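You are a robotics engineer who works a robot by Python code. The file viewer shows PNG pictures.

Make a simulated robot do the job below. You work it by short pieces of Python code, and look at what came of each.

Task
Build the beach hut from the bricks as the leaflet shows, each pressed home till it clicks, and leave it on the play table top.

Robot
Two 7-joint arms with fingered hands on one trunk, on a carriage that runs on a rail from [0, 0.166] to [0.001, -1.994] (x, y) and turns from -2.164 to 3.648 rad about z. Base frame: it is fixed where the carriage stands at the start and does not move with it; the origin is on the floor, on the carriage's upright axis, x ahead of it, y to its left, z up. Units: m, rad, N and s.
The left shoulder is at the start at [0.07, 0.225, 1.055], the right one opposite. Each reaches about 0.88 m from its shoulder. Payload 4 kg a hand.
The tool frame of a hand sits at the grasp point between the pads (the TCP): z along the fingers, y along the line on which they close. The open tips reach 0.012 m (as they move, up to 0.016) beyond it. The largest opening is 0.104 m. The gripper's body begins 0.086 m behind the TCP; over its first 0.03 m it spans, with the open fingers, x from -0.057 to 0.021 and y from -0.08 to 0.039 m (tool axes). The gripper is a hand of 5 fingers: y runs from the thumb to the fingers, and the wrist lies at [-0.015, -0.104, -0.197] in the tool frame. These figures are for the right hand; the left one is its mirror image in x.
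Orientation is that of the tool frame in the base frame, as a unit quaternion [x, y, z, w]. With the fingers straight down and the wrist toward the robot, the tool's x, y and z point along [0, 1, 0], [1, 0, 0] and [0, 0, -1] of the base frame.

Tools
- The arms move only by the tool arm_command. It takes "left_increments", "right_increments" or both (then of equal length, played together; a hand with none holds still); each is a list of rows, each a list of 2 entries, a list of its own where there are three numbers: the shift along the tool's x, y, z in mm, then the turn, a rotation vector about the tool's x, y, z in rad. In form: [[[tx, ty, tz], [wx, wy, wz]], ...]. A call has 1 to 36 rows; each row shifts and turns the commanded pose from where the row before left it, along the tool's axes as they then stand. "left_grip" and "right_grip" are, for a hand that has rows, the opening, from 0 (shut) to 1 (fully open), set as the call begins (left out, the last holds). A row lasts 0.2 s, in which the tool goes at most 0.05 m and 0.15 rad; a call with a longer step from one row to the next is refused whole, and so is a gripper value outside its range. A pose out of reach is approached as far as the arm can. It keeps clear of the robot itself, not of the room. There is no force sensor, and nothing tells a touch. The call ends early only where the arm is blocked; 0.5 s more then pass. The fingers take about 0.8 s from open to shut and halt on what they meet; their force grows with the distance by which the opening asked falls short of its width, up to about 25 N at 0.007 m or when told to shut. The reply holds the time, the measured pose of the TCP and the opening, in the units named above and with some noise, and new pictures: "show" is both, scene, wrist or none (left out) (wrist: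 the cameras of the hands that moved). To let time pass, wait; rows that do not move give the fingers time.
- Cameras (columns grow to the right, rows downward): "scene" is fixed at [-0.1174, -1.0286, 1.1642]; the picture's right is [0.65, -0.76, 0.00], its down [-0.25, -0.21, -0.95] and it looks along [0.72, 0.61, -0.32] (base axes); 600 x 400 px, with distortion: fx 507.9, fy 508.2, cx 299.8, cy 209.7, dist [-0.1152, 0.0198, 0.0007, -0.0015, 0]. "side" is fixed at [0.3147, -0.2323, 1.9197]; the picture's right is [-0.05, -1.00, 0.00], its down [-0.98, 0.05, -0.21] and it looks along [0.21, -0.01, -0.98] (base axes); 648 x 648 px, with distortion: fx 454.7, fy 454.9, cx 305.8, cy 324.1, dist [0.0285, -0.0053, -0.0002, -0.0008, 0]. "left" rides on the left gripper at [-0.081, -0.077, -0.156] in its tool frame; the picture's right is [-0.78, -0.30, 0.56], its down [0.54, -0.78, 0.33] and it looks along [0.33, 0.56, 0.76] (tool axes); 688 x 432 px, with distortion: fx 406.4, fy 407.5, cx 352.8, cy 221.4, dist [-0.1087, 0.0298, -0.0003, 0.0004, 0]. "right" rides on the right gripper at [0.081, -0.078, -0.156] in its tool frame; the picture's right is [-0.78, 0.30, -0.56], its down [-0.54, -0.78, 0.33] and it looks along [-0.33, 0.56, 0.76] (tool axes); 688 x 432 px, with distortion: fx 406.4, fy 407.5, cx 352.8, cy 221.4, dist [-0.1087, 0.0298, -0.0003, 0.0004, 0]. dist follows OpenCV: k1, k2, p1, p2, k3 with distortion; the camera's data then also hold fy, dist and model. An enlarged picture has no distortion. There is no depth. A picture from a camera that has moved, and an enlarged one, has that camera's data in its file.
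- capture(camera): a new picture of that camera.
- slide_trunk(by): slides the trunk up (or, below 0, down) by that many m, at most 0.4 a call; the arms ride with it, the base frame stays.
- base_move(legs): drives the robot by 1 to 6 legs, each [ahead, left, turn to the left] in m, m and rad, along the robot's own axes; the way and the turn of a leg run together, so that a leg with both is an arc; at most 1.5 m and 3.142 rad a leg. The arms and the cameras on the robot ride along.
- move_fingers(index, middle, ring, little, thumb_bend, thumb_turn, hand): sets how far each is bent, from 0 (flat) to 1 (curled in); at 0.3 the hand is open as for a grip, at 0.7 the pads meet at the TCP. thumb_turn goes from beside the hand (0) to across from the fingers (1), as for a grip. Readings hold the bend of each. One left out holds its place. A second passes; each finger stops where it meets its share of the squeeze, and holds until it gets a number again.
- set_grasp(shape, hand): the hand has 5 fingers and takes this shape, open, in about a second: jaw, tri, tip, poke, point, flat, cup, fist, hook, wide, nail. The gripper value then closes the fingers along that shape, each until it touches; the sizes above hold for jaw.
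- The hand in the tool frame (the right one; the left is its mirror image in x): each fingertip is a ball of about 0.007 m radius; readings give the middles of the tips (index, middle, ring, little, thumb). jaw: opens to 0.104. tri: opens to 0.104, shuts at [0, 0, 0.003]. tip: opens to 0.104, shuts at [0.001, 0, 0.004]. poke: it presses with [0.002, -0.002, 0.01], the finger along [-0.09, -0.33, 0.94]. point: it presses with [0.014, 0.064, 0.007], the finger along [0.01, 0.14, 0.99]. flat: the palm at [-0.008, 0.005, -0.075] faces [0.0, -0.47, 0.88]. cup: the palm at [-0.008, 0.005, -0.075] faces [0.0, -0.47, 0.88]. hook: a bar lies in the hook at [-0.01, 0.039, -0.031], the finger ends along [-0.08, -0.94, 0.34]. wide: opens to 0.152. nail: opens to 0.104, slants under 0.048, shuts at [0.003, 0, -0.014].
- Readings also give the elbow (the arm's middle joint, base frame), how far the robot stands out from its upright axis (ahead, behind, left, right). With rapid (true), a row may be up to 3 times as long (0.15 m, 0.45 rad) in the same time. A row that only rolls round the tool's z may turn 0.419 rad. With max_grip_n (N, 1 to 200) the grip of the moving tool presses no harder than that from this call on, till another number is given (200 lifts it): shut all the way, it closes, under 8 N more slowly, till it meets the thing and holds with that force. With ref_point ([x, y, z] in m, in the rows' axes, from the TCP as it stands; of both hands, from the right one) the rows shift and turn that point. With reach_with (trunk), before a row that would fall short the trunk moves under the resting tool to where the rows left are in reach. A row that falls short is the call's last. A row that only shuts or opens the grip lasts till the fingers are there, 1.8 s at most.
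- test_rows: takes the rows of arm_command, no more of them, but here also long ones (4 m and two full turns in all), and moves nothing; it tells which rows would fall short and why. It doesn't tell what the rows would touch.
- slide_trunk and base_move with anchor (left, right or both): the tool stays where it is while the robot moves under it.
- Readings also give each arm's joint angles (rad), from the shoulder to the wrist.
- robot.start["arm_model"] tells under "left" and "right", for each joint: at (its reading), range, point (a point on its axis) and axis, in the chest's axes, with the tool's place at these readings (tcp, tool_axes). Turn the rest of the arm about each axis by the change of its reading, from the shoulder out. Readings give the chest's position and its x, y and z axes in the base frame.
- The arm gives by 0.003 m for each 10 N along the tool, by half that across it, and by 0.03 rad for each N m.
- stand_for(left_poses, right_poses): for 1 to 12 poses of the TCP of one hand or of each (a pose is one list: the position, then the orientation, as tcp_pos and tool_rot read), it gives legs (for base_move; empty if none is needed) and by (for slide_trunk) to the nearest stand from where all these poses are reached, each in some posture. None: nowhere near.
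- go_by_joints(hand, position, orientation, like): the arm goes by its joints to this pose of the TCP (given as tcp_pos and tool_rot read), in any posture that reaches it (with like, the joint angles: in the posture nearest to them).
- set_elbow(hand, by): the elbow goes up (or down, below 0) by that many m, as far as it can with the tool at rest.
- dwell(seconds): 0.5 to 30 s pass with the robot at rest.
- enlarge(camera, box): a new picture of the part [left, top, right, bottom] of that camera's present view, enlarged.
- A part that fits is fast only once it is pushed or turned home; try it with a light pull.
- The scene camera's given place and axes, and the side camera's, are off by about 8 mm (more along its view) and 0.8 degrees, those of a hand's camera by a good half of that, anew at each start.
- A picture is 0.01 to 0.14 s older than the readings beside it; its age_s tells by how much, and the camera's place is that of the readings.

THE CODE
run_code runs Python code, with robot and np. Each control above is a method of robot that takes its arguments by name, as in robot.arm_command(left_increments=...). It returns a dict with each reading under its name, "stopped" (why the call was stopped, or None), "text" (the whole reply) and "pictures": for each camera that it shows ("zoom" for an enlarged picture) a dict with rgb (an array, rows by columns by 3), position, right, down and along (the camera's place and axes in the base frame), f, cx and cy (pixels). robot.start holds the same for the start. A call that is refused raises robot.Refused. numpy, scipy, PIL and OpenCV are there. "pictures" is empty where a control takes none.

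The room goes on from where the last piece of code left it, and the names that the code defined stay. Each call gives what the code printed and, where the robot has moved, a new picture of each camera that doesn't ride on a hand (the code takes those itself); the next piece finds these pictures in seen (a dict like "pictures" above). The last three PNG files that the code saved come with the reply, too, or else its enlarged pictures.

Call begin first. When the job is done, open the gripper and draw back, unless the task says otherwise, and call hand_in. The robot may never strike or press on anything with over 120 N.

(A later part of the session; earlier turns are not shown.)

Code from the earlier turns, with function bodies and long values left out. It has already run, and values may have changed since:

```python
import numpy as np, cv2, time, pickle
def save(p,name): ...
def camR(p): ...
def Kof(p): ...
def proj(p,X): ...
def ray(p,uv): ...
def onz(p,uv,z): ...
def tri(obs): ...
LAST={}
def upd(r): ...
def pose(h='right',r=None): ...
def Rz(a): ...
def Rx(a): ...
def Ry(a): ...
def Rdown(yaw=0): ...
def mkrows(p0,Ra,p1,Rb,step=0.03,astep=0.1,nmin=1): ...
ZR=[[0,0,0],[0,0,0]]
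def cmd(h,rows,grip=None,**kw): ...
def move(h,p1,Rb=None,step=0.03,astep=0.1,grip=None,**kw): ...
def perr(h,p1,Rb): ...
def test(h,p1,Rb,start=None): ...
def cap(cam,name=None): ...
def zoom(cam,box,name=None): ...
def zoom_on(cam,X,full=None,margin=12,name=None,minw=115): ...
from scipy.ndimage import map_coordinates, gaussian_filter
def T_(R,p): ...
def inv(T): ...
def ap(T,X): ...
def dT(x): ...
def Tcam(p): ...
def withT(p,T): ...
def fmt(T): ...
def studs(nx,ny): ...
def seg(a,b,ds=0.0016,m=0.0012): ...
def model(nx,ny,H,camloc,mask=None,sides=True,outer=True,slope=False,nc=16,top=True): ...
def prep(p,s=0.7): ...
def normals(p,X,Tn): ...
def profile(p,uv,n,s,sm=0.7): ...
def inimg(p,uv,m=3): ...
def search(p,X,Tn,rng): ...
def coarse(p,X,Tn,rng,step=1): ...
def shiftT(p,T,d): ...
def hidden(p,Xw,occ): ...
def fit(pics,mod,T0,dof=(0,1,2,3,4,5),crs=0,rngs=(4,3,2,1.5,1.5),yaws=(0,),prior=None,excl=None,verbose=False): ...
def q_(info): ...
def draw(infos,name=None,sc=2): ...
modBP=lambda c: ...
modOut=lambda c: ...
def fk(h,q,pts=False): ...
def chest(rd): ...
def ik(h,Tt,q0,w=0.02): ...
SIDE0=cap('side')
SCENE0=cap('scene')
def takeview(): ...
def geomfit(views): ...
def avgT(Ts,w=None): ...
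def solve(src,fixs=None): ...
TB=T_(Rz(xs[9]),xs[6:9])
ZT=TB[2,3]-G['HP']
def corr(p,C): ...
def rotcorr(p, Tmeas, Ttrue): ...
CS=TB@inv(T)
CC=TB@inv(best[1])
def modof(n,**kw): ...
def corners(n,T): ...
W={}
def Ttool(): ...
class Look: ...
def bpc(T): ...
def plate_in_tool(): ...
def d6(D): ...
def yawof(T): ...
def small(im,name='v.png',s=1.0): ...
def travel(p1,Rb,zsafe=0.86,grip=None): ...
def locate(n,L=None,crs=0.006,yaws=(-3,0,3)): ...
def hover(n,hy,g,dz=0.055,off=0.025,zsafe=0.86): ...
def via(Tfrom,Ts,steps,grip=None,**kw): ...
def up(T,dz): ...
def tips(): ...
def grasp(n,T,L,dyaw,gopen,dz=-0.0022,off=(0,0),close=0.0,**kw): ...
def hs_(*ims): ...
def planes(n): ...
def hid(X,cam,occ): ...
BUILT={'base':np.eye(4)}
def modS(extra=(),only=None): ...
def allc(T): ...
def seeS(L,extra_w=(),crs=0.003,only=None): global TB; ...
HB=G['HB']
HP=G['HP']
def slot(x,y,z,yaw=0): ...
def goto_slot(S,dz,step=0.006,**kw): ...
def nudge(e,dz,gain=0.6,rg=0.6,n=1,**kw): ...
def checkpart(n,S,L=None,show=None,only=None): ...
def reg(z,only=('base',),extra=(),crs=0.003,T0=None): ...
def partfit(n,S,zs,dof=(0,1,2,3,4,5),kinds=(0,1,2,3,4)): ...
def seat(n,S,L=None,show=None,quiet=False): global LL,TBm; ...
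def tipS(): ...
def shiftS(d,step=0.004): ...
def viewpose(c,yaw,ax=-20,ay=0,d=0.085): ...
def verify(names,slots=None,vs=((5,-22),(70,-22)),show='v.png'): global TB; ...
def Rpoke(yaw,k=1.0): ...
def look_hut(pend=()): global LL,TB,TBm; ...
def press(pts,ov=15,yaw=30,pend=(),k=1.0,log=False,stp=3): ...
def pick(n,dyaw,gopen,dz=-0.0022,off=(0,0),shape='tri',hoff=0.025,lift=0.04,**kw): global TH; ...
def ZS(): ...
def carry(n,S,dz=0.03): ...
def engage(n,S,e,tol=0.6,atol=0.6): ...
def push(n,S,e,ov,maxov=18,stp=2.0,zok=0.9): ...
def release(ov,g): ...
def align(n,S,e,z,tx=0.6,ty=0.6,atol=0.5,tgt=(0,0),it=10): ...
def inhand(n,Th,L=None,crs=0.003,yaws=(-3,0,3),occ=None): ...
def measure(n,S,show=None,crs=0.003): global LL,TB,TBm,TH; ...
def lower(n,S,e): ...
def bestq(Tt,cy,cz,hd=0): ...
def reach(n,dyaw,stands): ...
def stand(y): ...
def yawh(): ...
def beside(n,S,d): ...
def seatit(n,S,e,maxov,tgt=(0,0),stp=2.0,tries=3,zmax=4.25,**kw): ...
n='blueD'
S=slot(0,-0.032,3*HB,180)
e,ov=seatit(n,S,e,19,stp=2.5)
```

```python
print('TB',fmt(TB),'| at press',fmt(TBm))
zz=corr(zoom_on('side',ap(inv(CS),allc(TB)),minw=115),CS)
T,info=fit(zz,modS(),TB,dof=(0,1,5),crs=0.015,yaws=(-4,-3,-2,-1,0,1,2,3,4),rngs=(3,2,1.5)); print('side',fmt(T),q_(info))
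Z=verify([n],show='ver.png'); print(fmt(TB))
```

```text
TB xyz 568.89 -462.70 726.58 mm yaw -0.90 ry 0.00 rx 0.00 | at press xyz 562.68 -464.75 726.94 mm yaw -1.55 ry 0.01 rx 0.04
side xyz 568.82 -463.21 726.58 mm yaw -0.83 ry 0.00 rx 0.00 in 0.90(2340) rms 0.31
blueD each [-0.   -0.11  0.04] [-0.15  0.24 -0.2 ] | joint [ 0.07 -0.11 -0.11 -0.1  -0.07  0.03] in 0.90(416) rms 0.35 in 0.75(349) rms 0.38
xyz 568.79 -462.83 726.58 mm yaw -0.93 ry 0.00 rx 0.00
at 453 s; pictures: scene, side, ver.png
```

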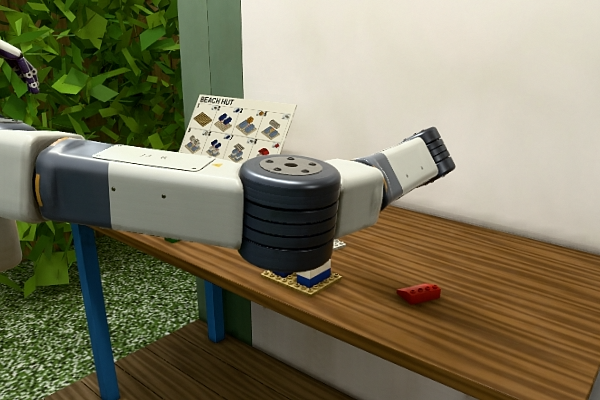

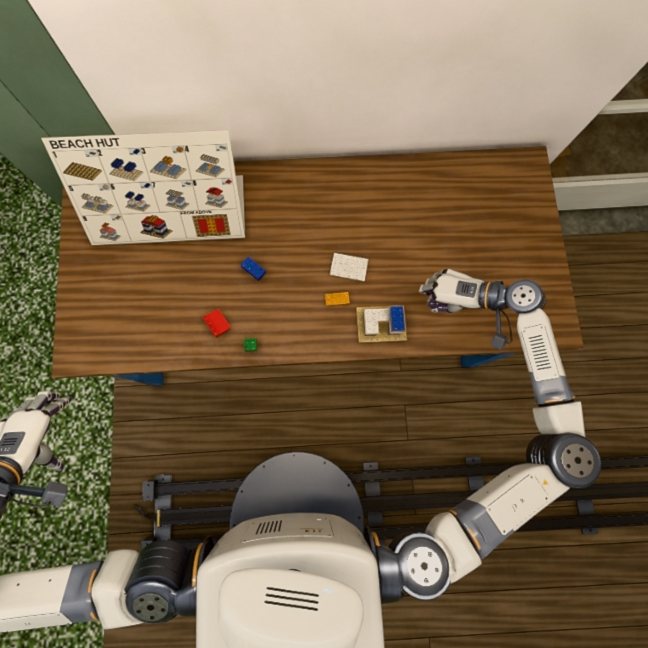

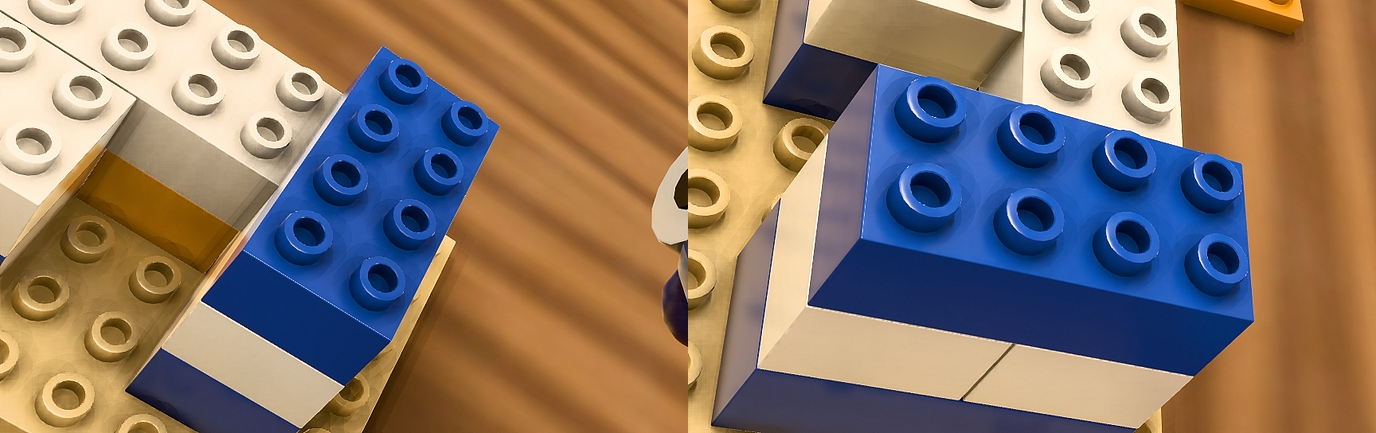

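```python
def hut_side():
    global TB
    zz=corr(zoom_on('side',ap(inv(CS),allc(TB)),minw=115),CS)
    T,info=fit(zz,modS(),TB,dof=(0,1,5),crs=0.015,yaws=(-4,-3,-2,-1,0,1,2,3,4),rngs=(3,2,1.5)); print('side',fmt(T),q_(info))
    if info[0]['good'].mean()>0.7 and np.linalg.norm(T[:3,3]-TB[:3,3])>0.0025: TB=T; print('hut moved')
travel([0.60,-0.46,0.88],Rdown(0)); stand(0.0)
n='blueC'; S=slot(0,0.032,3*HB,180)
pick(n,-90,0.5,dz=-0.0012,lift=0.05)
travel([0.60,-0.22,0.87],Rdown(30),zsafe=0.87); stand(-0.2)
e=carry(n,S)
```

```text
stand [-0.0028, 0.0015, 0.001] [0.602, -0.2591, 0.88]
blueC xyz 740.49 -127.49 739.02 mm yaw 47.20 ry 0.04 rx -0.09 in 0.95(439) rms 0.31
before closing [-1.16  1.08  1.02  0.13 -0.14  0.01] in 0.73(340) rms 0.29
lifted xyz 740.70 -126.76 790.22 mm yaw 46.72 ry 0.66 rx 1.13 [-0.2   1.11 -0.35  1.27 -0.63  0.47] in 0.65(299) rms 0.31 0.0229 [[9.1, 20.7, 4.4], [-8.2, 19.9, 4.3], [0.2, -19.6, 3.2]]
stand [-0.0005, -0.2019, -0.002] [0.601, -0.4214, 0.8706]
hand yaw 89.5
off [ 0.75  0.36 29.72  0.88  0.43  0.81] hand [ 0.6 -0.3 -2.4] hut [ 569. -463.  728.] -0.8 in 0.70 0.63
at 477 s; pictures: scene, side, v.png
```

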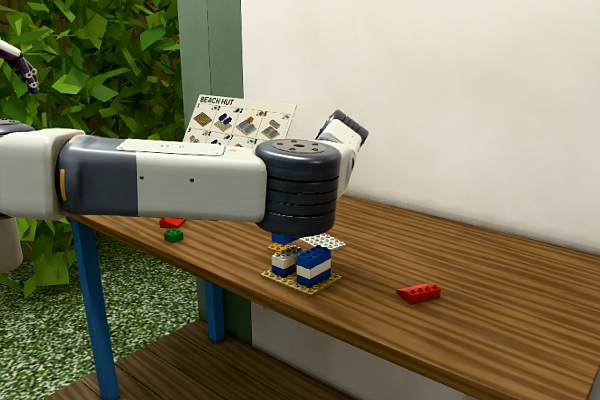

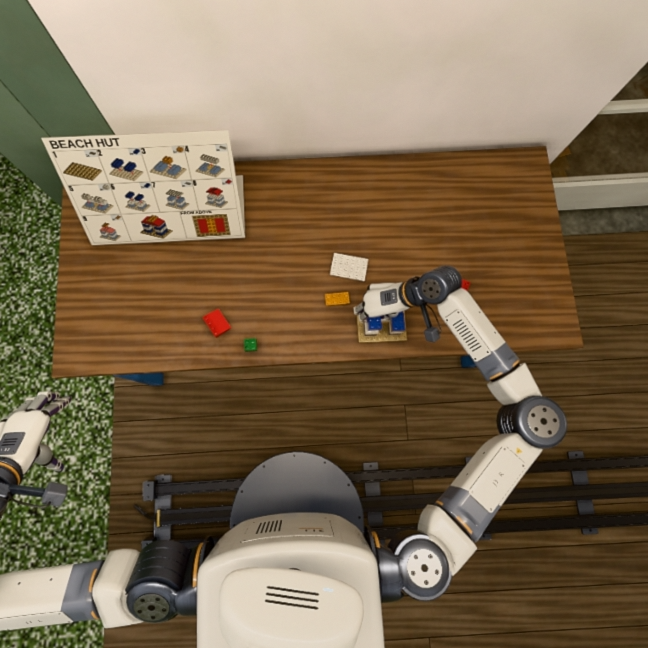

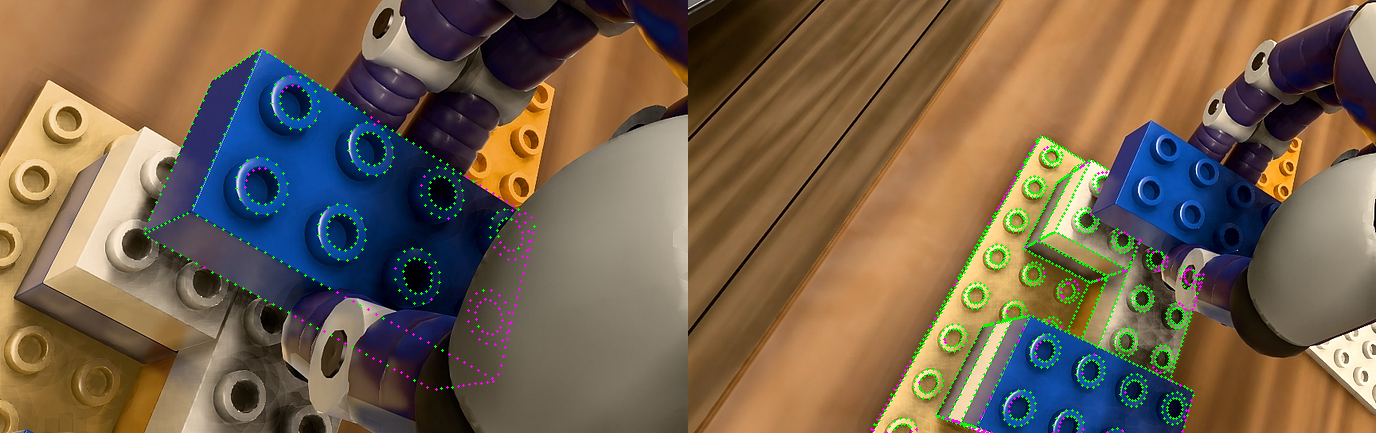

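```python
goto_slot(S,0.011); e=measure(n,S)
e,ov=seatit(n,S,e,19,stp=2.5)
```

```text
off [-0.16 -0.27 10.7  -0.36  0.22  0.03] hand [ 0.6 -0.3 -2.4] hut [ 569. -463.  727.] -0.8 in 0.72 0.65
off [-0.13 -0.21  6.87 -0.09 -0.14 -0.  ] hand [ 0.6 -0.3 -2.4] hut [ 569. -463.  726.] -0.8 in 0.68 0.60
off [-0.67 -0.41  5.48  0.46 -0.58 -2.08] hand [ 1.2 -0.5 -2.4] hut [ 569. -462.  727.] -0.8 in 0.70 0.59
off [-0.74 -0.34  3.86  0.41 -0.43 -2.14] hand [ 1.2 -0.6 -2.5] hut [ 569. -463.  727.] -0.9 in 0.70 0.59
off [-0.72 -0.34  3.76  0.29 -0.44 -2.2 ] hand [ 1.2 -0.5 -2.4] hut [ 569. -463.  727.] -0.9 in 0.69 0.60
not engaged
off [ 0.02 -0.42  5.2   0.34 -0.62 -1.52] hand [ 0.6 -0.6 -2.4] hut [ 569. -463.  727.] -0.9 in 0.71 0.60
off [-0.33 -0.59  6.48  0.37  0.07 -0.67] hand [ 0.6 -0.6 -2.4] hut [ 569. -463.  726.] -0.7 in 0.66 0.60
off [ 0.63  0.32  5.56  0.05 -0.18 -0.4 ] hand [ 0.6 -0.5 -2.4] hut [ 569. -463.  728.] -0.9 in 0.66 0.60
off [-0.14 -0.46  5.64  0.01 -0.18  0.1 ] hand [ 0.6 -0.5 -2.3] hut [ 570. -462.  727.] -1.0 in 0.65 0.61
off [ 0.03 -0.61  4.71 -0.02 -0.12  0.86] hand [ 0.3 -0.6 -2.4] hut [ 570. -462.  727.] -1.0 in 0.68 0.60
off [-0.17  0.2   3.72 -0.   -0.24  1.12] hand [ 0.2 -0.5 -2.3] hut [ 569. -463.  726.] -1.0 in 0.67 0.60
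off [ 0.25  0.17  3.16 -0.08 -0.22 -0.11] hand [ 0.2 -0.5 -2.5] hut [ 569. -463.  727.] -0.3 in 0.68 0.59
off [ 0.26  0.14  3.13 -0.07 -0.15 -0.1 ] hand [ 0.2 -0.6 -2.6] hut [ 569. -463.  727.] -0.3 in 0.68 0.59
off [ 0.29  0.21  2.91 -0.13 -0.13 -0.09] hand [ 0.2 -0.6 -2.8] hut [ 569. -463.  727.] -0.2 in 0.68 0.59
   ov 3.8 lean 0.0009
off [ 0.32  0.24  2.75 -0.14 -0.07 -0.06] hand [ 0.2 -0.6 -3. ] hut [ 569. -463.  727.] -0.3 in 0.66 0.58
   ov 6.1 lean 0.0015
off [ 0.26  0.23  2.69 -0.16 -0.11 -0.11] hand [ 0.2 -0.8 -3.3] hut [ 569. -463.  727.] -0.3 in 0.67 0.59
   ov 8.6 lean 0.0019
off [ 0.32  0.21  2.51 -0.11 -0.06 -0.06] hand [ 0.2 -0.8 -3.5] hut [ 569. -462.  726.] -0.3 in 0.68 0.58
   ov 10.9 lean 0.0023
off [ 0.18  0.07 -0.12 -0.21 -0.23 -0.03] hand [ 0.9 -0.9 -3.7] hut [ 569. -463.  727.] -0.3 in 0.65 0.58
   ov 10.8 lean 0.0019
at 486 s; pictures: scene, side, v.png
```

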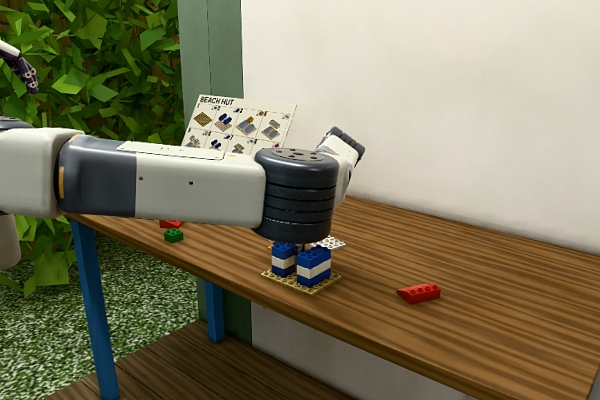

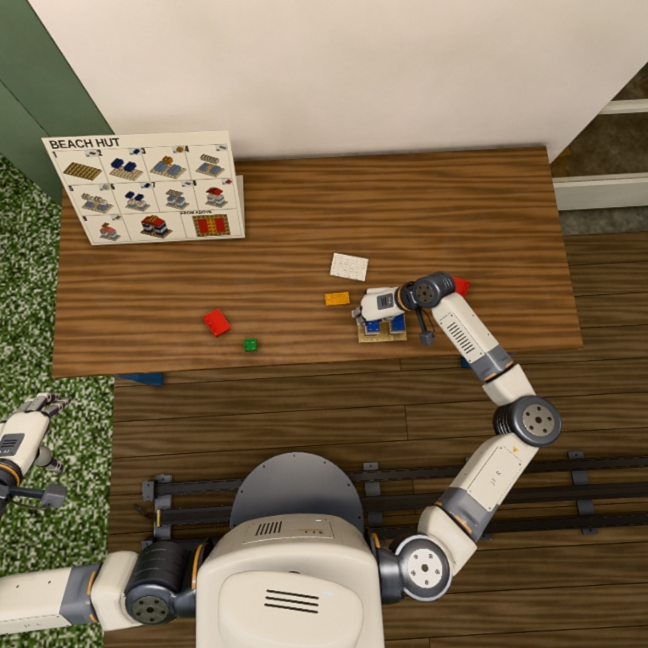

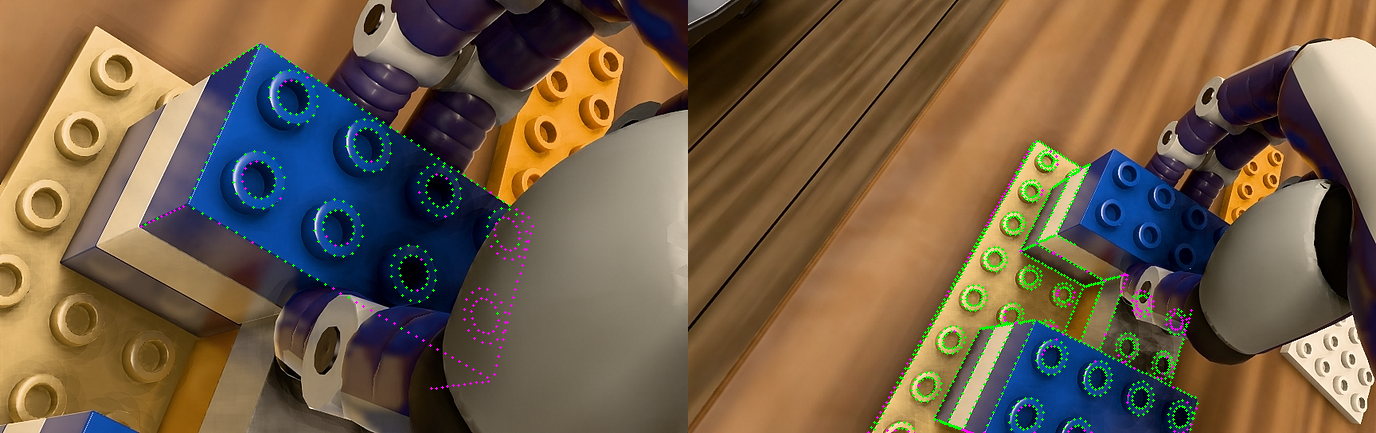

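```python
def reg(z,only=None,extra=(),crs=0.003,T0=None):
    best=None
    for c in (crs,0.012):
        T,info=fit(z,modS(extra,only),TB if T0 is None else T0,crs=c,yaws=(0,) if c==crs else (-2,0,2),rngs=(5,4,3,2,1.5,1.5))
        i=info[0]; ins=inimg(z,proj(z,ap(T,i['X']))); fr=i['good'][ins].mean()
        if best is None or i['good'].sum()>best[0]: best=(i['good'].sum(),T,info)
        if fr>0.72: break
    _,T,info=best
    return withT(z,inv(T)@Tcam(z)),info
release(ov,0.42)
press([(-1,32,57.6)],ov=16,pend=[(n,S)])
Z=verify([n],{n:S},show='ver.png')
BUILT[n]=S; print(fmt(TB))
n='w46'
upd(robot.set_grasp(shape='tri',hand='right'))
hover(n,yawof(W[n]),0.9,dz=0.06,off=0.03,zsafe=ZS())
T,info,L=locate(n); W[n]=T
small(hs_(draw(info,sc=1),L.full['rgb']))
```

```text
pressed (-1, 32) tip [-1.4 32.4 62.4] lean 0.002
blueC each [-0.02 -0.23  0.06] [0.22 0.27 0.12] | joint [ 0.1   0.02  0.   -0.31  0.01 -0.04] in 0.86(397) rms 0.39 in 0.74(342) rms 0.39
xyz 569.66 -461.69 726.58 mm yaw -0.39 ry 0.00 rx 0.00
w46 xyz 734.28 -389.27 726.48 mm yaw -14.19 ry -0.02 rx -0.05 in 0.99(1056) rms 0.24
at 511 s; pictures: scene, side, ver.png, v.png
```

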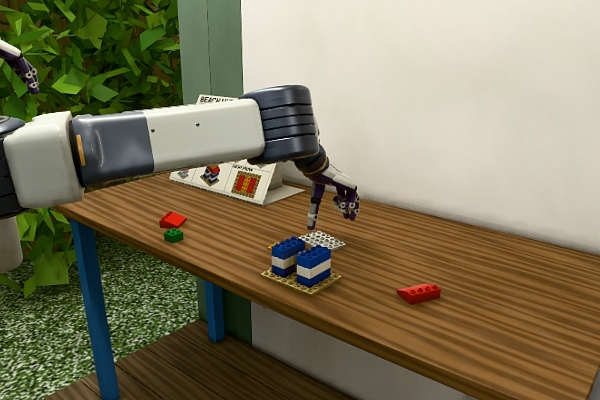

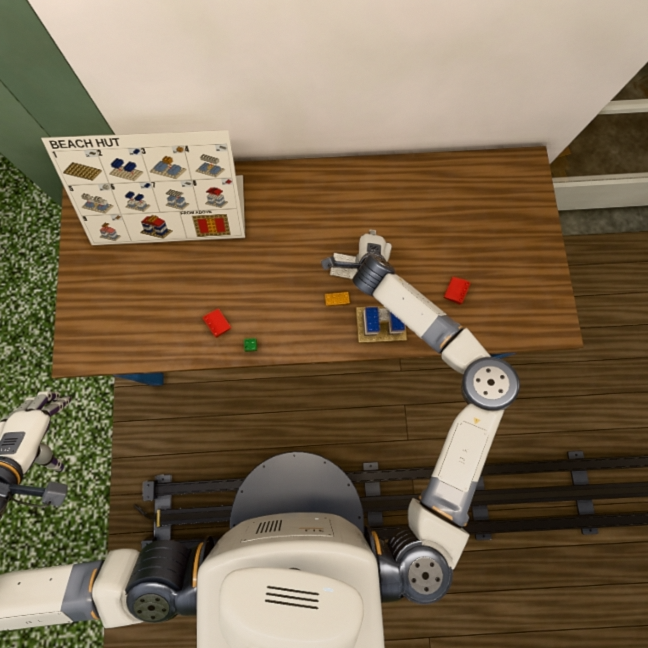

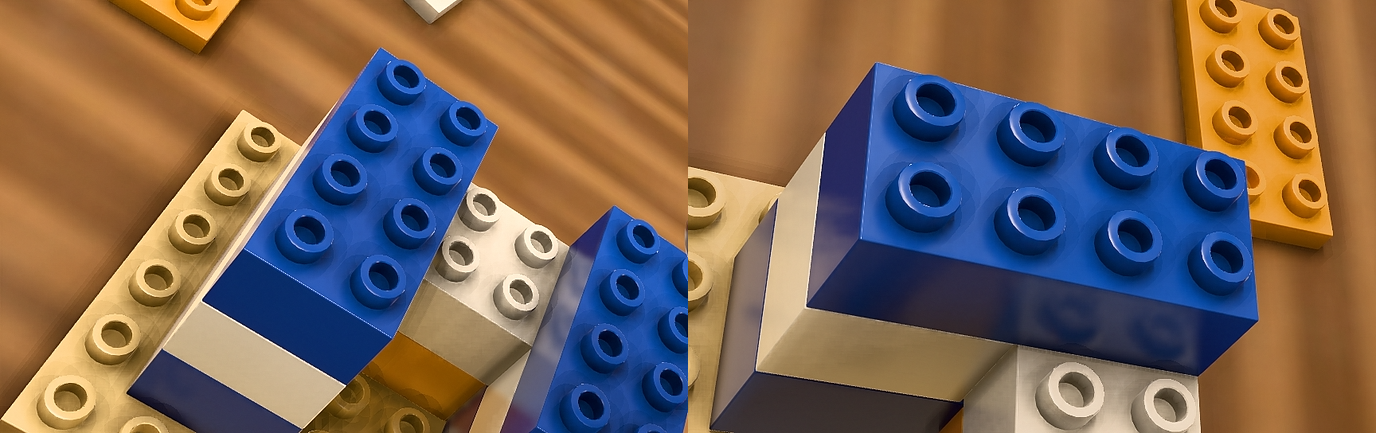

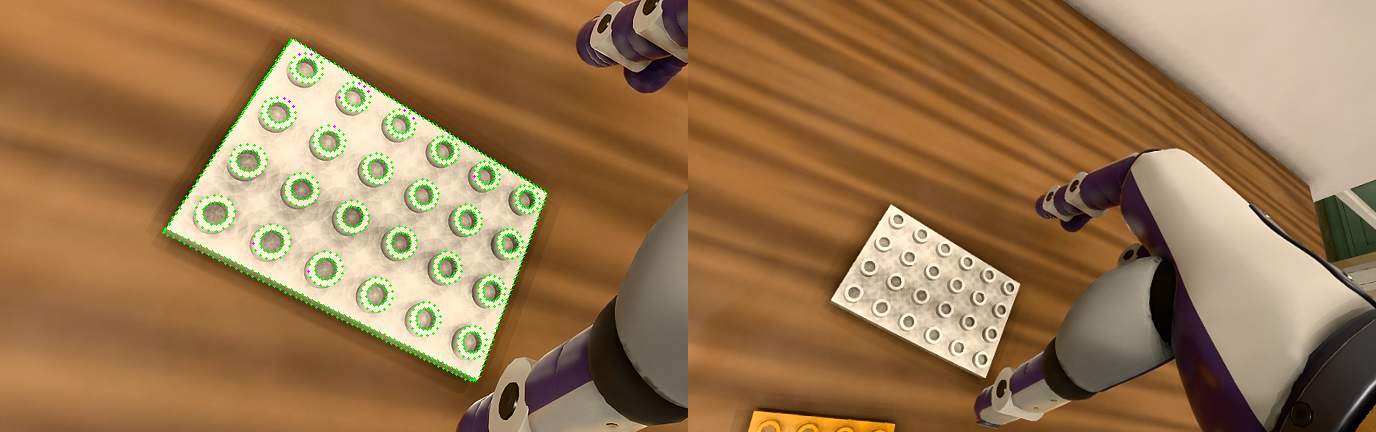

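```python
Tg,Th,L=grasp(n,T,L,0,0.76,dz=0.013-HP)
print('plate in tool',Th[:3,3]*1000,tips())
for k in range(4):
    dz=(Th[2,3]-(0.0100-HP))*1000
    if dz<0.35: break
    cmd('right',[[[Th[0,3]*600,Th[1,3]*600,float(min(dz,1.5))],[0,0,0]],ZR]); Th,T2,info,L=inhand(n,Th,crs=0.002,yaws=(0,)); print(Th[:3,3]*1000,tips(),LAST['chest axes'][0][2])
z=zoom_on('scene',ap(inv(CC),corners(n,W[n])),minw=110)
small(hs_(info[0]['p']['rgb'],z['rgb']))
```

```text
before closing [-0.17 -0.17  0.1  -0.38  0.02  0.29] in 0.74(797) rms 0.26
plate in tool [0.1732 0.125  7.1032] [[9.7, 46.1, 4.0], [-9.2, 47.0, 3.7], [-0.2, -46.2, 3.2]]
[0.322  0.0994 4.9133] [[9.7, 46.1, 4.0], [-9.2, 47.0, 3.7], [-0.2, -46.2, 3.2]] 0.0
[0.2418 0.1073 4.8675] [[9.7, 46.1, 4.0], [-9.2, 47.0, 3.7], [-0.2, -46.2, 3.2]] 0.0
[0.2114 0.0009 4.6418] [[9.7, 46.1, 4.0], [-9.2, 47.0, 3.7], [-0.2, -46.2, 3.2]] 0.0002
[0.1729 0.1365 4.5636] [[9.7, 46.1, 4.0], [-9.2, 47.0, 3.7], [-0.2, -46.2, 3.2]] 0.0002
at 515 s; pictures: scene, side, v.png
```

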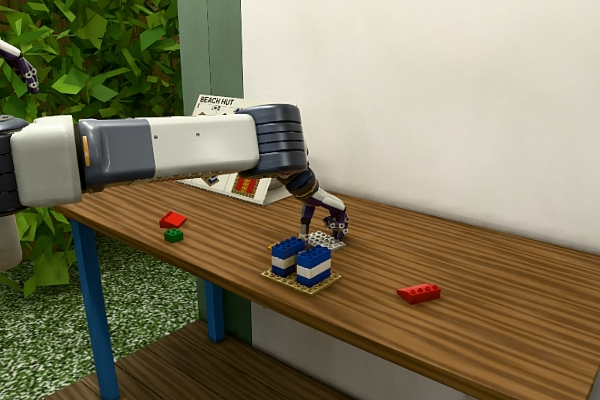

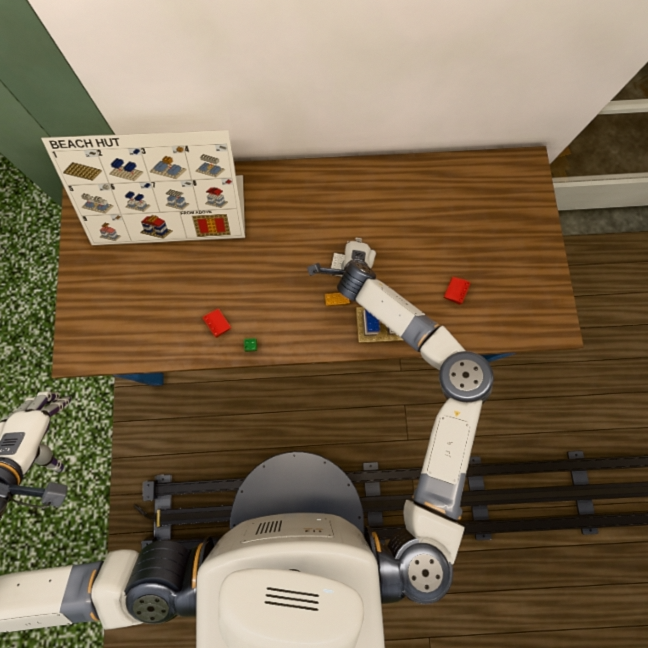

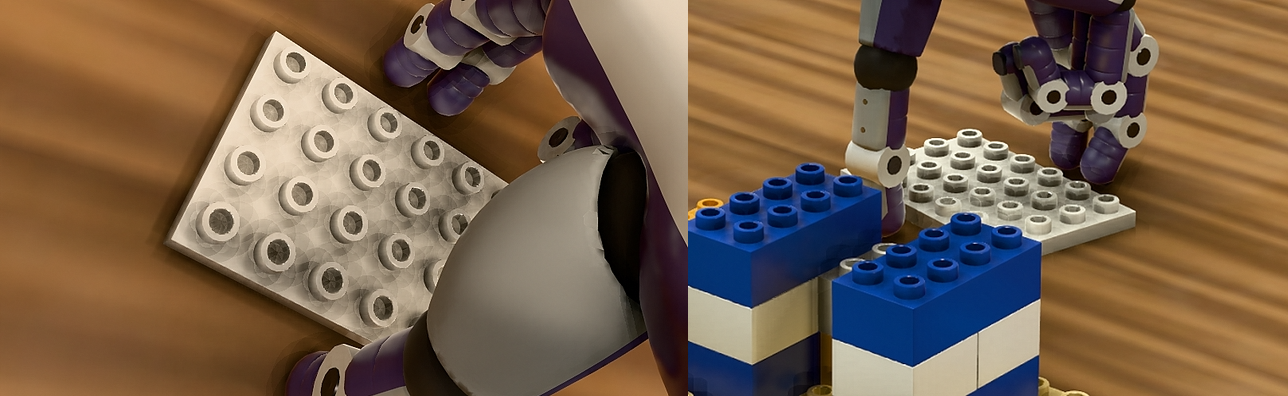

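```python
r=cmd('right',[ZR]*6,grip=0.0,max_grip_n=10)
Th1,T2,info,L=inhand(n,Th); print('closed',d6(Th1@inv(Th)),Th1[:3,3]*1000,q_(info),LAST['right_finger_gap'],tips())
cmd('right',[[[0,0,-2],[0,0,0]]]*3+[ZR]*3)
TH,T2,info,L=inhand(n,Th1,crs=0.006); print('lifted',fmt(T2),d6(TH@inv(Th)),q_(info),LAST['right_finger_gap'],tips())
z=zoom_on('scene',ap(inv(CC),corners(n,W[n])),minw=110)
small(hs_(draw(info,sc=1),z['rgb']))
```

```text
closed [-0.4  -2.39  1.67 -0.07 -0.08 -0.73] [-0.2327 -2.2532  6.2306] in 0.72(768) rms 0.28 0.0554 [[9.1, 32.4, 3.0], [-8.6, 33.3, 4.0], [-0.7, -38.5, 3.7]]
lifted xyz 730.72 -387.98 727.55 mm yaw -13.57 ry 0.12 rx -0.16 [ 0.18 -3.72  7.28 -0.06 -0.08 -0.64] in 0.71(763) rms 0.28 0.0416 [[8.2, 26.5, 3.8], [-9.6, 28.1, 5.0], [0.1, -30.6, 2.9]]
at 519 s; pictures: scene, side, v.png
```

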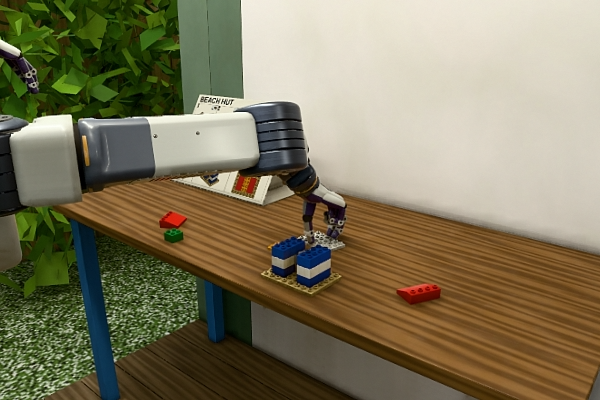

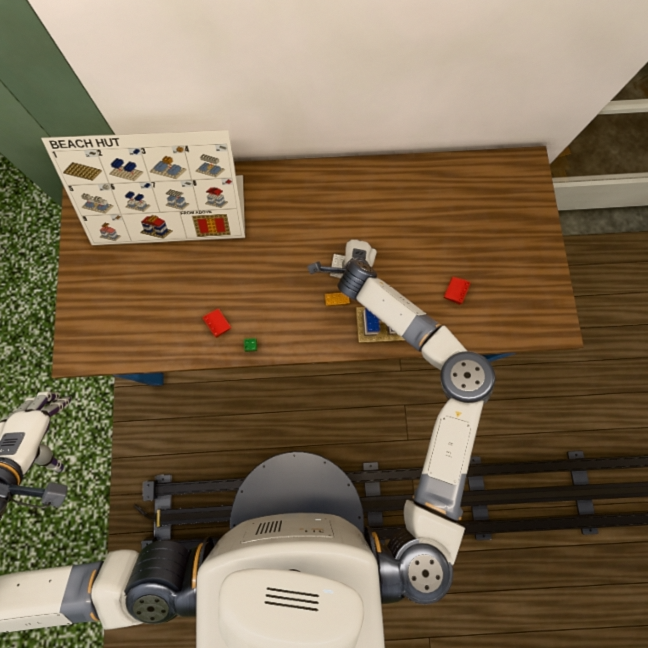

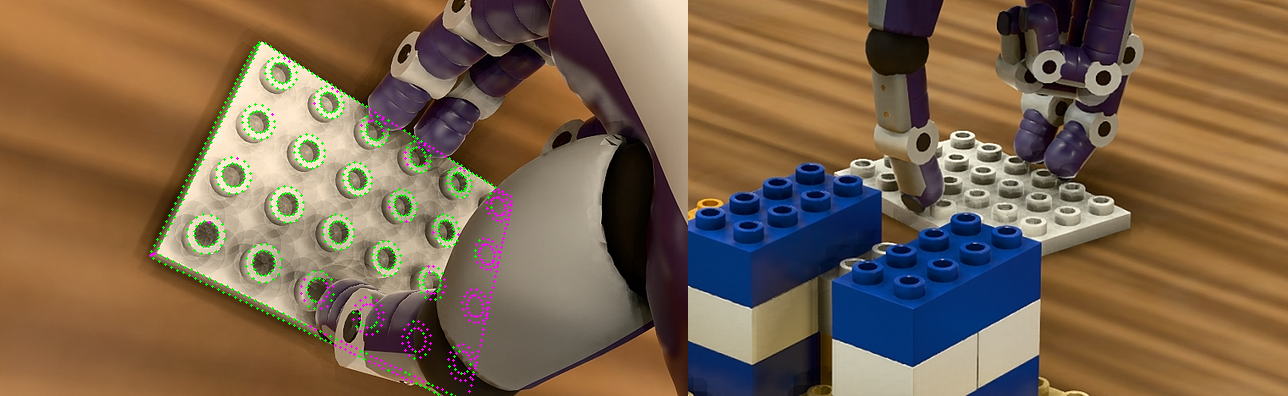

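```python
cmd('right',[[[0,0,-2],[0,0,0]],ZR,ZR,ZR],grip=0.8)
travel([0.70,-0.42,0.87],Rdown(-14),zsafe=0.87); stand(0.0)
for (x,y,yw) in [(0.735,-0.30,-14),(0.66,-0.23,-50),(0.60,-0.235,-90),(0.47,-0.235,-90),(0.44,-0.235,-90),(0.44,-0.235,90)]:
    q,er,m=bestq(T_(Rdown(yw),[x,y,0.732]),0,1.034); print(x,y,yw,q,round(er,4),round(m,2))
def table_edge(L):
    ys=np.linspace(-0.30,-0.17,14); z=L.z([[0.44,-0.30,ZT],[0.50,-0.17,ZT],[0.44,-0.17,ZT],[0.50,-0.30,ZT]],margin=10)
    xs=np.arange(0.445,0.49,0.0005); 
    X=np.array([[x,y,ZT] for x in xs for y in ys]); uv=proj(z,X)
    im=np.stack([map_coordinates(z['rgb'][...,c].astype(float),[uv[:,1],uv[:,0]],order=1) for c in range(3)],-1).reshape(len(xs),len(ys),3)
    return xs,im,z
travel([0.475,-0.27,0.82],Rdown(-20),zsafe=0.87)
L=Look(); xs,im,z=table_edge(L); g=im[...,0].mean(1); print(np.c_[xs*1000,g].round(1)[::2].T)
p,Rb=pose(); travel([0.47,-0.27,0.80],Rdown(-90),zsafe=0.82)
L=Look(); xs,im2,z2=table_edge(L); g=im2[...,0].mean(1); print(np.c_[xs*1000,g].round(1)[::2].T); print(LAST['right_joint angles'])
small(hs_(z['rgb'],z2['rgb']))
```

```text
stand [-0.0015, 0.0032, -0.002] [0.7015, -0.2143, 0.8715]
0.735 -0.3 -14 [ 1.1786  0.6426 -1.1775  1.1646  0.7757 -1.1025  0.8097] 0.0 0.9
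0.66 -0.23 -50 [ 1.4238  0.5603 -1.6568  1.4236  0.8358 -1.5335  1.8216] 0.0001 0.47
0.6 -0.235 -90 [ 1.6264  0.4416 -1.9852  1.3834  1.3156 -1.7217  2.5221] 0.0001 0.29
0.47 -0.235 -90 [ 1.724   0.6004 -2.09    1.9262  1.3765 -1.748   2.8933] 0.0002 0.11
0.44 -0.235 -90 [ 1.7335  0.6237 -2.1058  2.0322  1.3828 -1.7562  2.9766] 0.0003 0.03
0.44 -0.235 90 [ 0.8369  1.1372 -0.9911  1.9065  1.7968 -1.1785 -0.997 ] 0.0 0.61
[[445.  446.  447.  448.  449.  450.  451.  452.  453.  454.  455.  456.  457.  458.  459.  460.  461.  462.  463.  464.  465.  466.  467.  468.  469.  470.
  471.  472.  473.  474.  475.  476.  477.  478.  479.  480.  481.  482.  483.  484.  485.  486.  487.  488.  489. ]
 [112.6 108.9 107.5 108.4 109.5 110.4 107.7  20.9 133.8 125.  123.6 120.7 117.3 119.4 123.3 124.7 123.5 121.6 117.  111.4 103.3  98.3  96.6  95.   93.   86.9
   85.   77.9  87.7  73.4  95.  120.  129.5 146.6 148.4 150.7 152.2 153.5 154.2 158.4 162.4 165.8 168.3 170.4 171.1]]
[[445.  446.  447.  448.  449.  450.  451.  452.  453.  454.  455.  456.  457.  458.  459.  460.  461.  462.  463.  464.  465.  466.  467.  468.  469.  470.
  471.  472.  473.  474.  475.  476.  477.  478.  479.  480.  481.  482.  483.  484.  485.  486.  487.  488.  489. ]
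 [ 33.6  47.3  49.6  52.5  57.9  64.   64.1  68.6  79.9  88.5  87.9  85.2  84.6  85.6  87.   87.5  86.3  84.4  84.   84.3  83.8  84.6  85.1  85.5  86.3  86.9
   77.9  42.   90.4  85.7  85.8  72.4  70.8  76.7  78.2  79.2  80.8  81.3  82.2  84.5  95.9  97.9 100.3 101.4 101.7]]
[1.857, 0.747, -2.051, 2.005, 1.412, -1.833, 2.773]
at 530 s; pictures: scene, side, v.png
```

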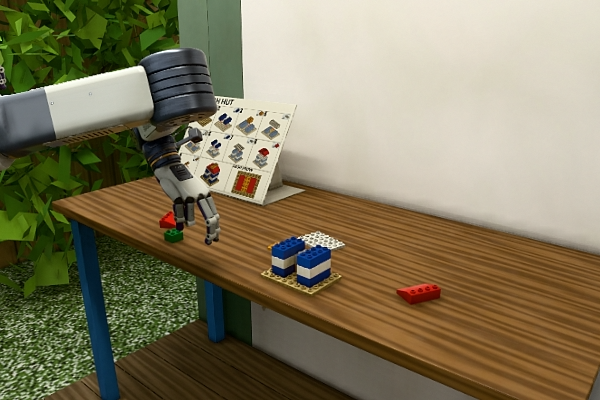

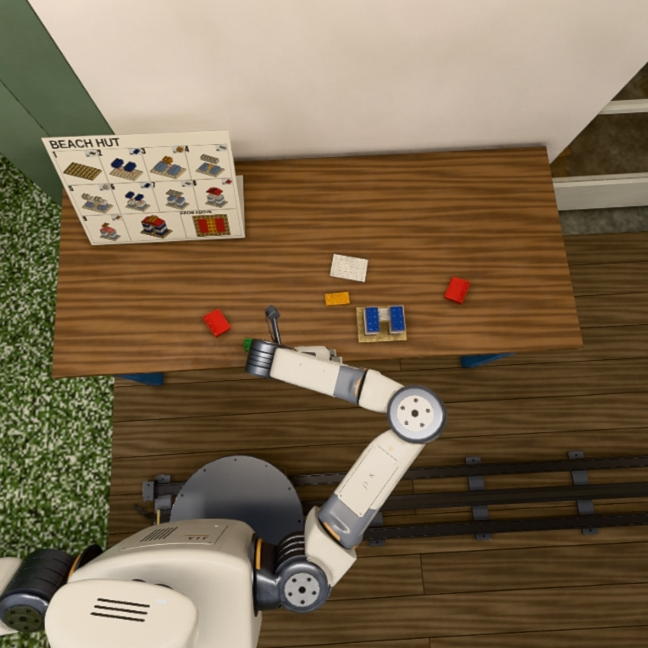

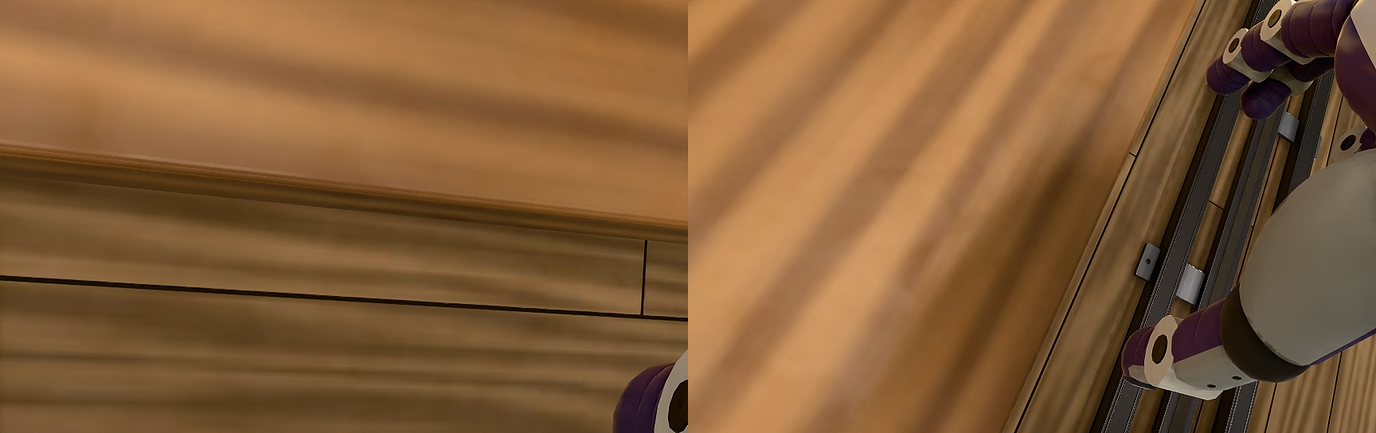

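```python
def down_to(n,Th,L,ztop,tol=0.35):
    """bring the part's top face to tool z = ztop"""
    for k in range(5):
        dz=(Th[2,3]-ztop)*1000
        if abs(dz)<tol: break
        cmd('right',[[[0,0,float(np.clip(dz,-1.5,1.5))],[0,0,0]],ZR]); Th,T2,info,L=inhand(n,Th,crs=0.002,yaws=(0,))
    print('part in tool',(Th[:3,3]*1000).round(1)); return Th,L
travel([0.60,-0.27,0.86],Rdown(-40),zsafe=0.86)
W[n]=T_(Rz(-13.6),[0.7307,-0.388,0.7266])
hover(n,yawof(W[n]),0.9,dz=0.06,off=0.03,zsafe=0.86)
T,info,L=locate(n); W[n]=T
Tg,Th,L=grasp(n,T,L,0,0.76,dz=0.013-HP)
Th,L=down_to(n,Th,L,0.0053)
cmd('right',[ZR]*5,grip=0.61,max_grip_n=4)
TH,T2,info,L=inhand(n,Th); print('caged',d6(TH@inv(Th)),LAST['right_finger_gap'],tips())
def drag(n,xy,hy,z0,step=0.008):
    global TH,LL
    L=Look(); A=L.Tt; p,R=pose()
    B=T_(Rdown(hy),[xy[0],xy[1],A[2,3]+(TH[2,3]-z0)*-1*0.7])
    rows=mkrows(A[:3,3],A[:3,:3],B[:3,3],B[:3,:3],step,0.06)
    t=robot.test_rows(right_increments=rows[:36])['text']; assert t.startswith('every row'),t
    r=cmd('right',rows+[ZR]); assert not r['stopped']
    TH,T2,info,LL=inhand(n,TH,crs=0.006,yaws=(-4,-2,0,2,4)); W[n]=T2
    print('at',fmt(T2),'in tool',(TH[:3,3]*1000).round(1),q_(info),LAST['right_finger_gap']); small(hs_(draw(info,sc=1),LL.full['rgb']))
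    assert info[0]['good'].mean()>0.45
drag(n,(0.735,-0.355),-10,0.0053)
```

```text
w46 xyz 730.67 -388.48 725.92 mm yaw -13.60 ry -0.03 rx -0.09 in 0.99(1055) rms 0.23
before closing [-0.41  0.43  0.1  -0.35 -0.02 -0.24] in 0.75(799) rms 0.25
part in tool [ 0.2 -0.2  5. ]
caged [-0.04  0.56  0.09  0.06 -0.02  0.29] 0.0641 [[7.7, 40.0, 3.3], [-9.8, 38.0, 3.9], [0.1, -39.8, 2.1]]
at xyz 735.29 -355.06 727.25 mm yaw -11.37 ry 0.19 rx -0.31 in tool [-1.1 -0.   5. ] in 0.39(417) rms 0.30 0.064
Traceback (most recent call last):
  File "code64", line 27, in <module>
    drag(n,(0.735,-0.355),-10,0.0053)
    ~~~~^^^^^^^^^^^^^^^^^^^^^^^^^^^^^
  File "code64", line 26, in drag
    assert info[0]['good'].mean()>0.45
           ^^^^^^^^^^^^^^^^^^^^^^^^^^^
AssertionError
at 541 s; pictures: scene, side, v.png
```

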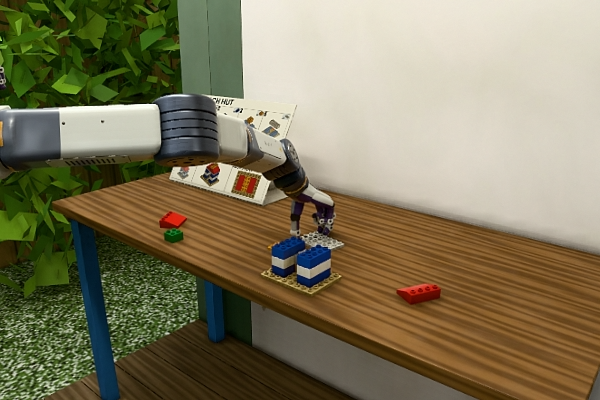

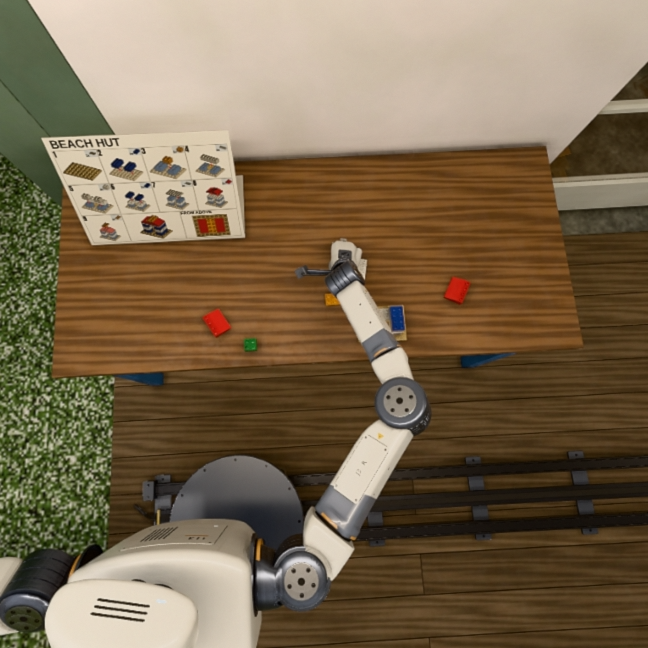

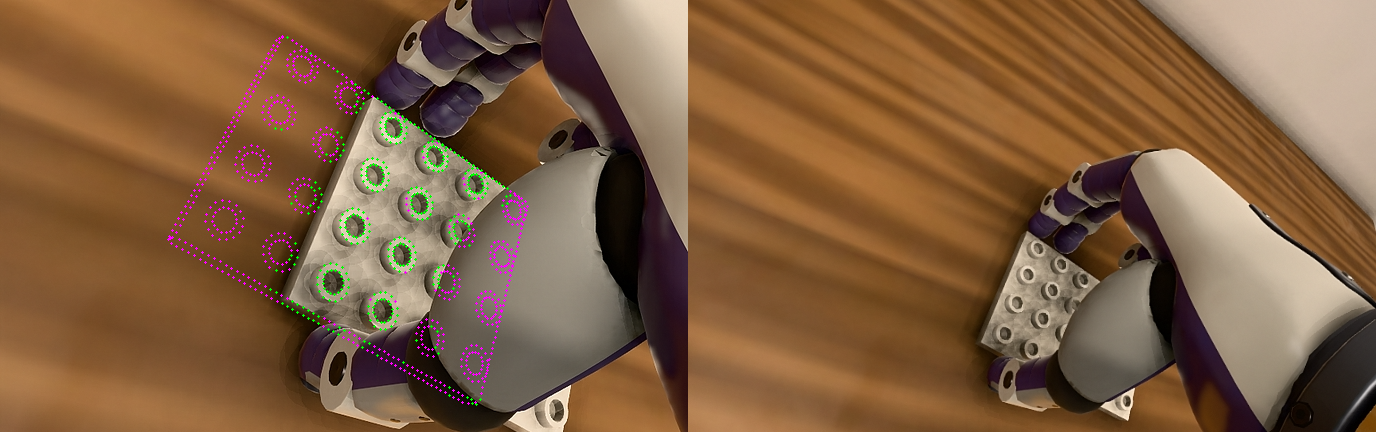

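```python
TH=TH@T_(np.eye(3),[0,-0.032,0]); TH,T2,info,L=inhand(n,TH); print(fmt(T2),q_(info)); W[n]=T2
cmd('right',[[[0,0,-3],[0,0,0]],ZR],grip=0.72)
TH,T2,info,L=inhand(n,TH@T_(np.eye(3),[0,0,-0.003]))
Tg=T_(Rdown(yawof(T2)),T2[:3,3]+[0,0,0.008]); via(L.Tt,[Tg],[0.008])
Th,T2,info,L=inhand(n,inv(Tg)@T2); print(q_(info))
Th,L=down_to(n,Th,L,0.0050)
for g in (0.58,0.54):
    cmd('right',[ZR]*5,grip=g,max_grip_n=4)
    TH,T2,info,L=inhand(n,Th); print('caged',g,d6(TH@inv(Th)),LAST['right_finger_gap'],tips(),q_(info))
drag(n,(0.735,-0.373),-12,0.0050)
```

```text
xyz 729.03 -386.34 727.23 mm yaw -11.29 ry 0.12 rx -0.06 in 0.49(522) rms 0.27
in 0.76(811) rms 0.26
part in tool [ 0.8 -0.9  4.9]
caged 0.58 [-0.27  1.48  0.24 -0.02  0.03  0.56] 0.0611 [[8.4, 39.1, 3.4], [-8.5, 38.0, 4.2], [0.3, -36.9, 2.9]] in 0.72(775) rms 0.26
caged 0.54 [-0.32  1.55  0.54 -0.04  0.01  0.58] 0.0594 [[8.8, 37.9, 3.8], [-8.5, 37.0, 4.0], [-0.6, -36.9, 3.0]] in 0.72(768) rms 0.26
at xyz 735.46 -372.81 728.03 mm yaw -12.27 ry 0.12 rx -0.19 in tool [-0.7  0.1  7.1] in 0.70(751) rms 0.26 0.0544
at 549 s; pictures: scene, side, v.png
```

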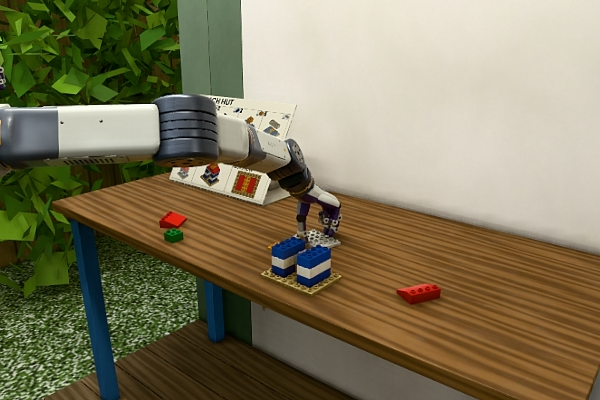

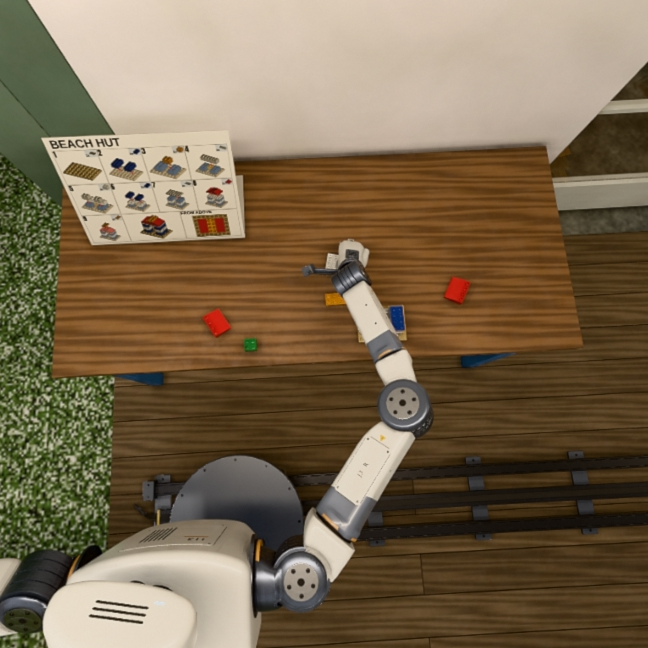

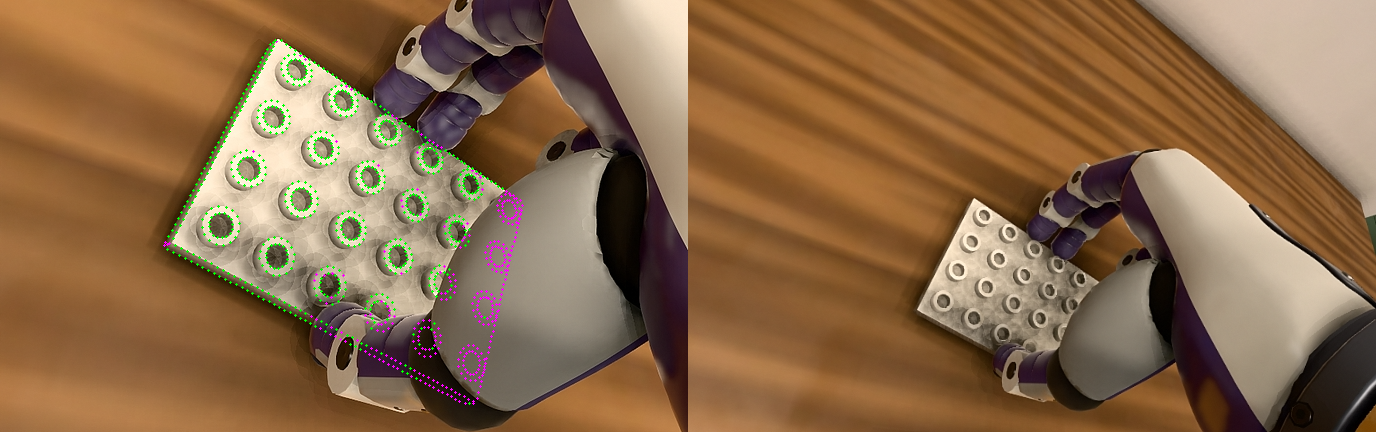

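```python
for xy,hy in [((0.735,-0.31),-12),((0.71,-0.245),0),((0.66,-0.225),30),((0.62,-0.225),60),((0.58,-0.23),90),((0.53,-0.235),90)]:
    drag(n,xy,hy,0.0066)
    assert np.abs(TH[:2,3]).max()<0.007
```

```text
at xyz 733.11 -315.05 727.48 mm yaw -10.87 ry 0.13 rx -0.15 in tool [-2.7  0.   7.2] in 0.71(760) rms 0.24 0.0558
at xyz 711.24 -246.82 726.18 mm yaw -0.29 ry 0.21 rx -0.12 in tool [-3.   0.1  7. ] in 0.71(765) rms 0.26 0.0562
at xyz 662.39 -225.88 726.80 mm yaw 29.07 ry 0.01 rx -0.20 in tool [-2.8  0.7  6.8] in 0.72(771) rms 0.25 0.0566
at xyz 624.33 -226.21 727.42 mm yaw 57.47 ry 0.08 rx -0.16 in tool [-3.4  0.5  6.7] in 0.70(748) rms 0.25 0.0566
at xyz 581.62 -229.94 727.52 mm yaw 86.76 ry 0.09 rx -0.15 in tool [-3.6  0.4  6.6] in 0.69(734) rms 0.25 0.0566
at xyz 534.47 -234.43 727.35 mm yaw 88.32 ry -0.00 rx -0.14 in tool [-4.4  0.3  6.6] in 0.67(718) rms 0.29 0.0566
at 562 s; pictures: scene, side, v.png
```

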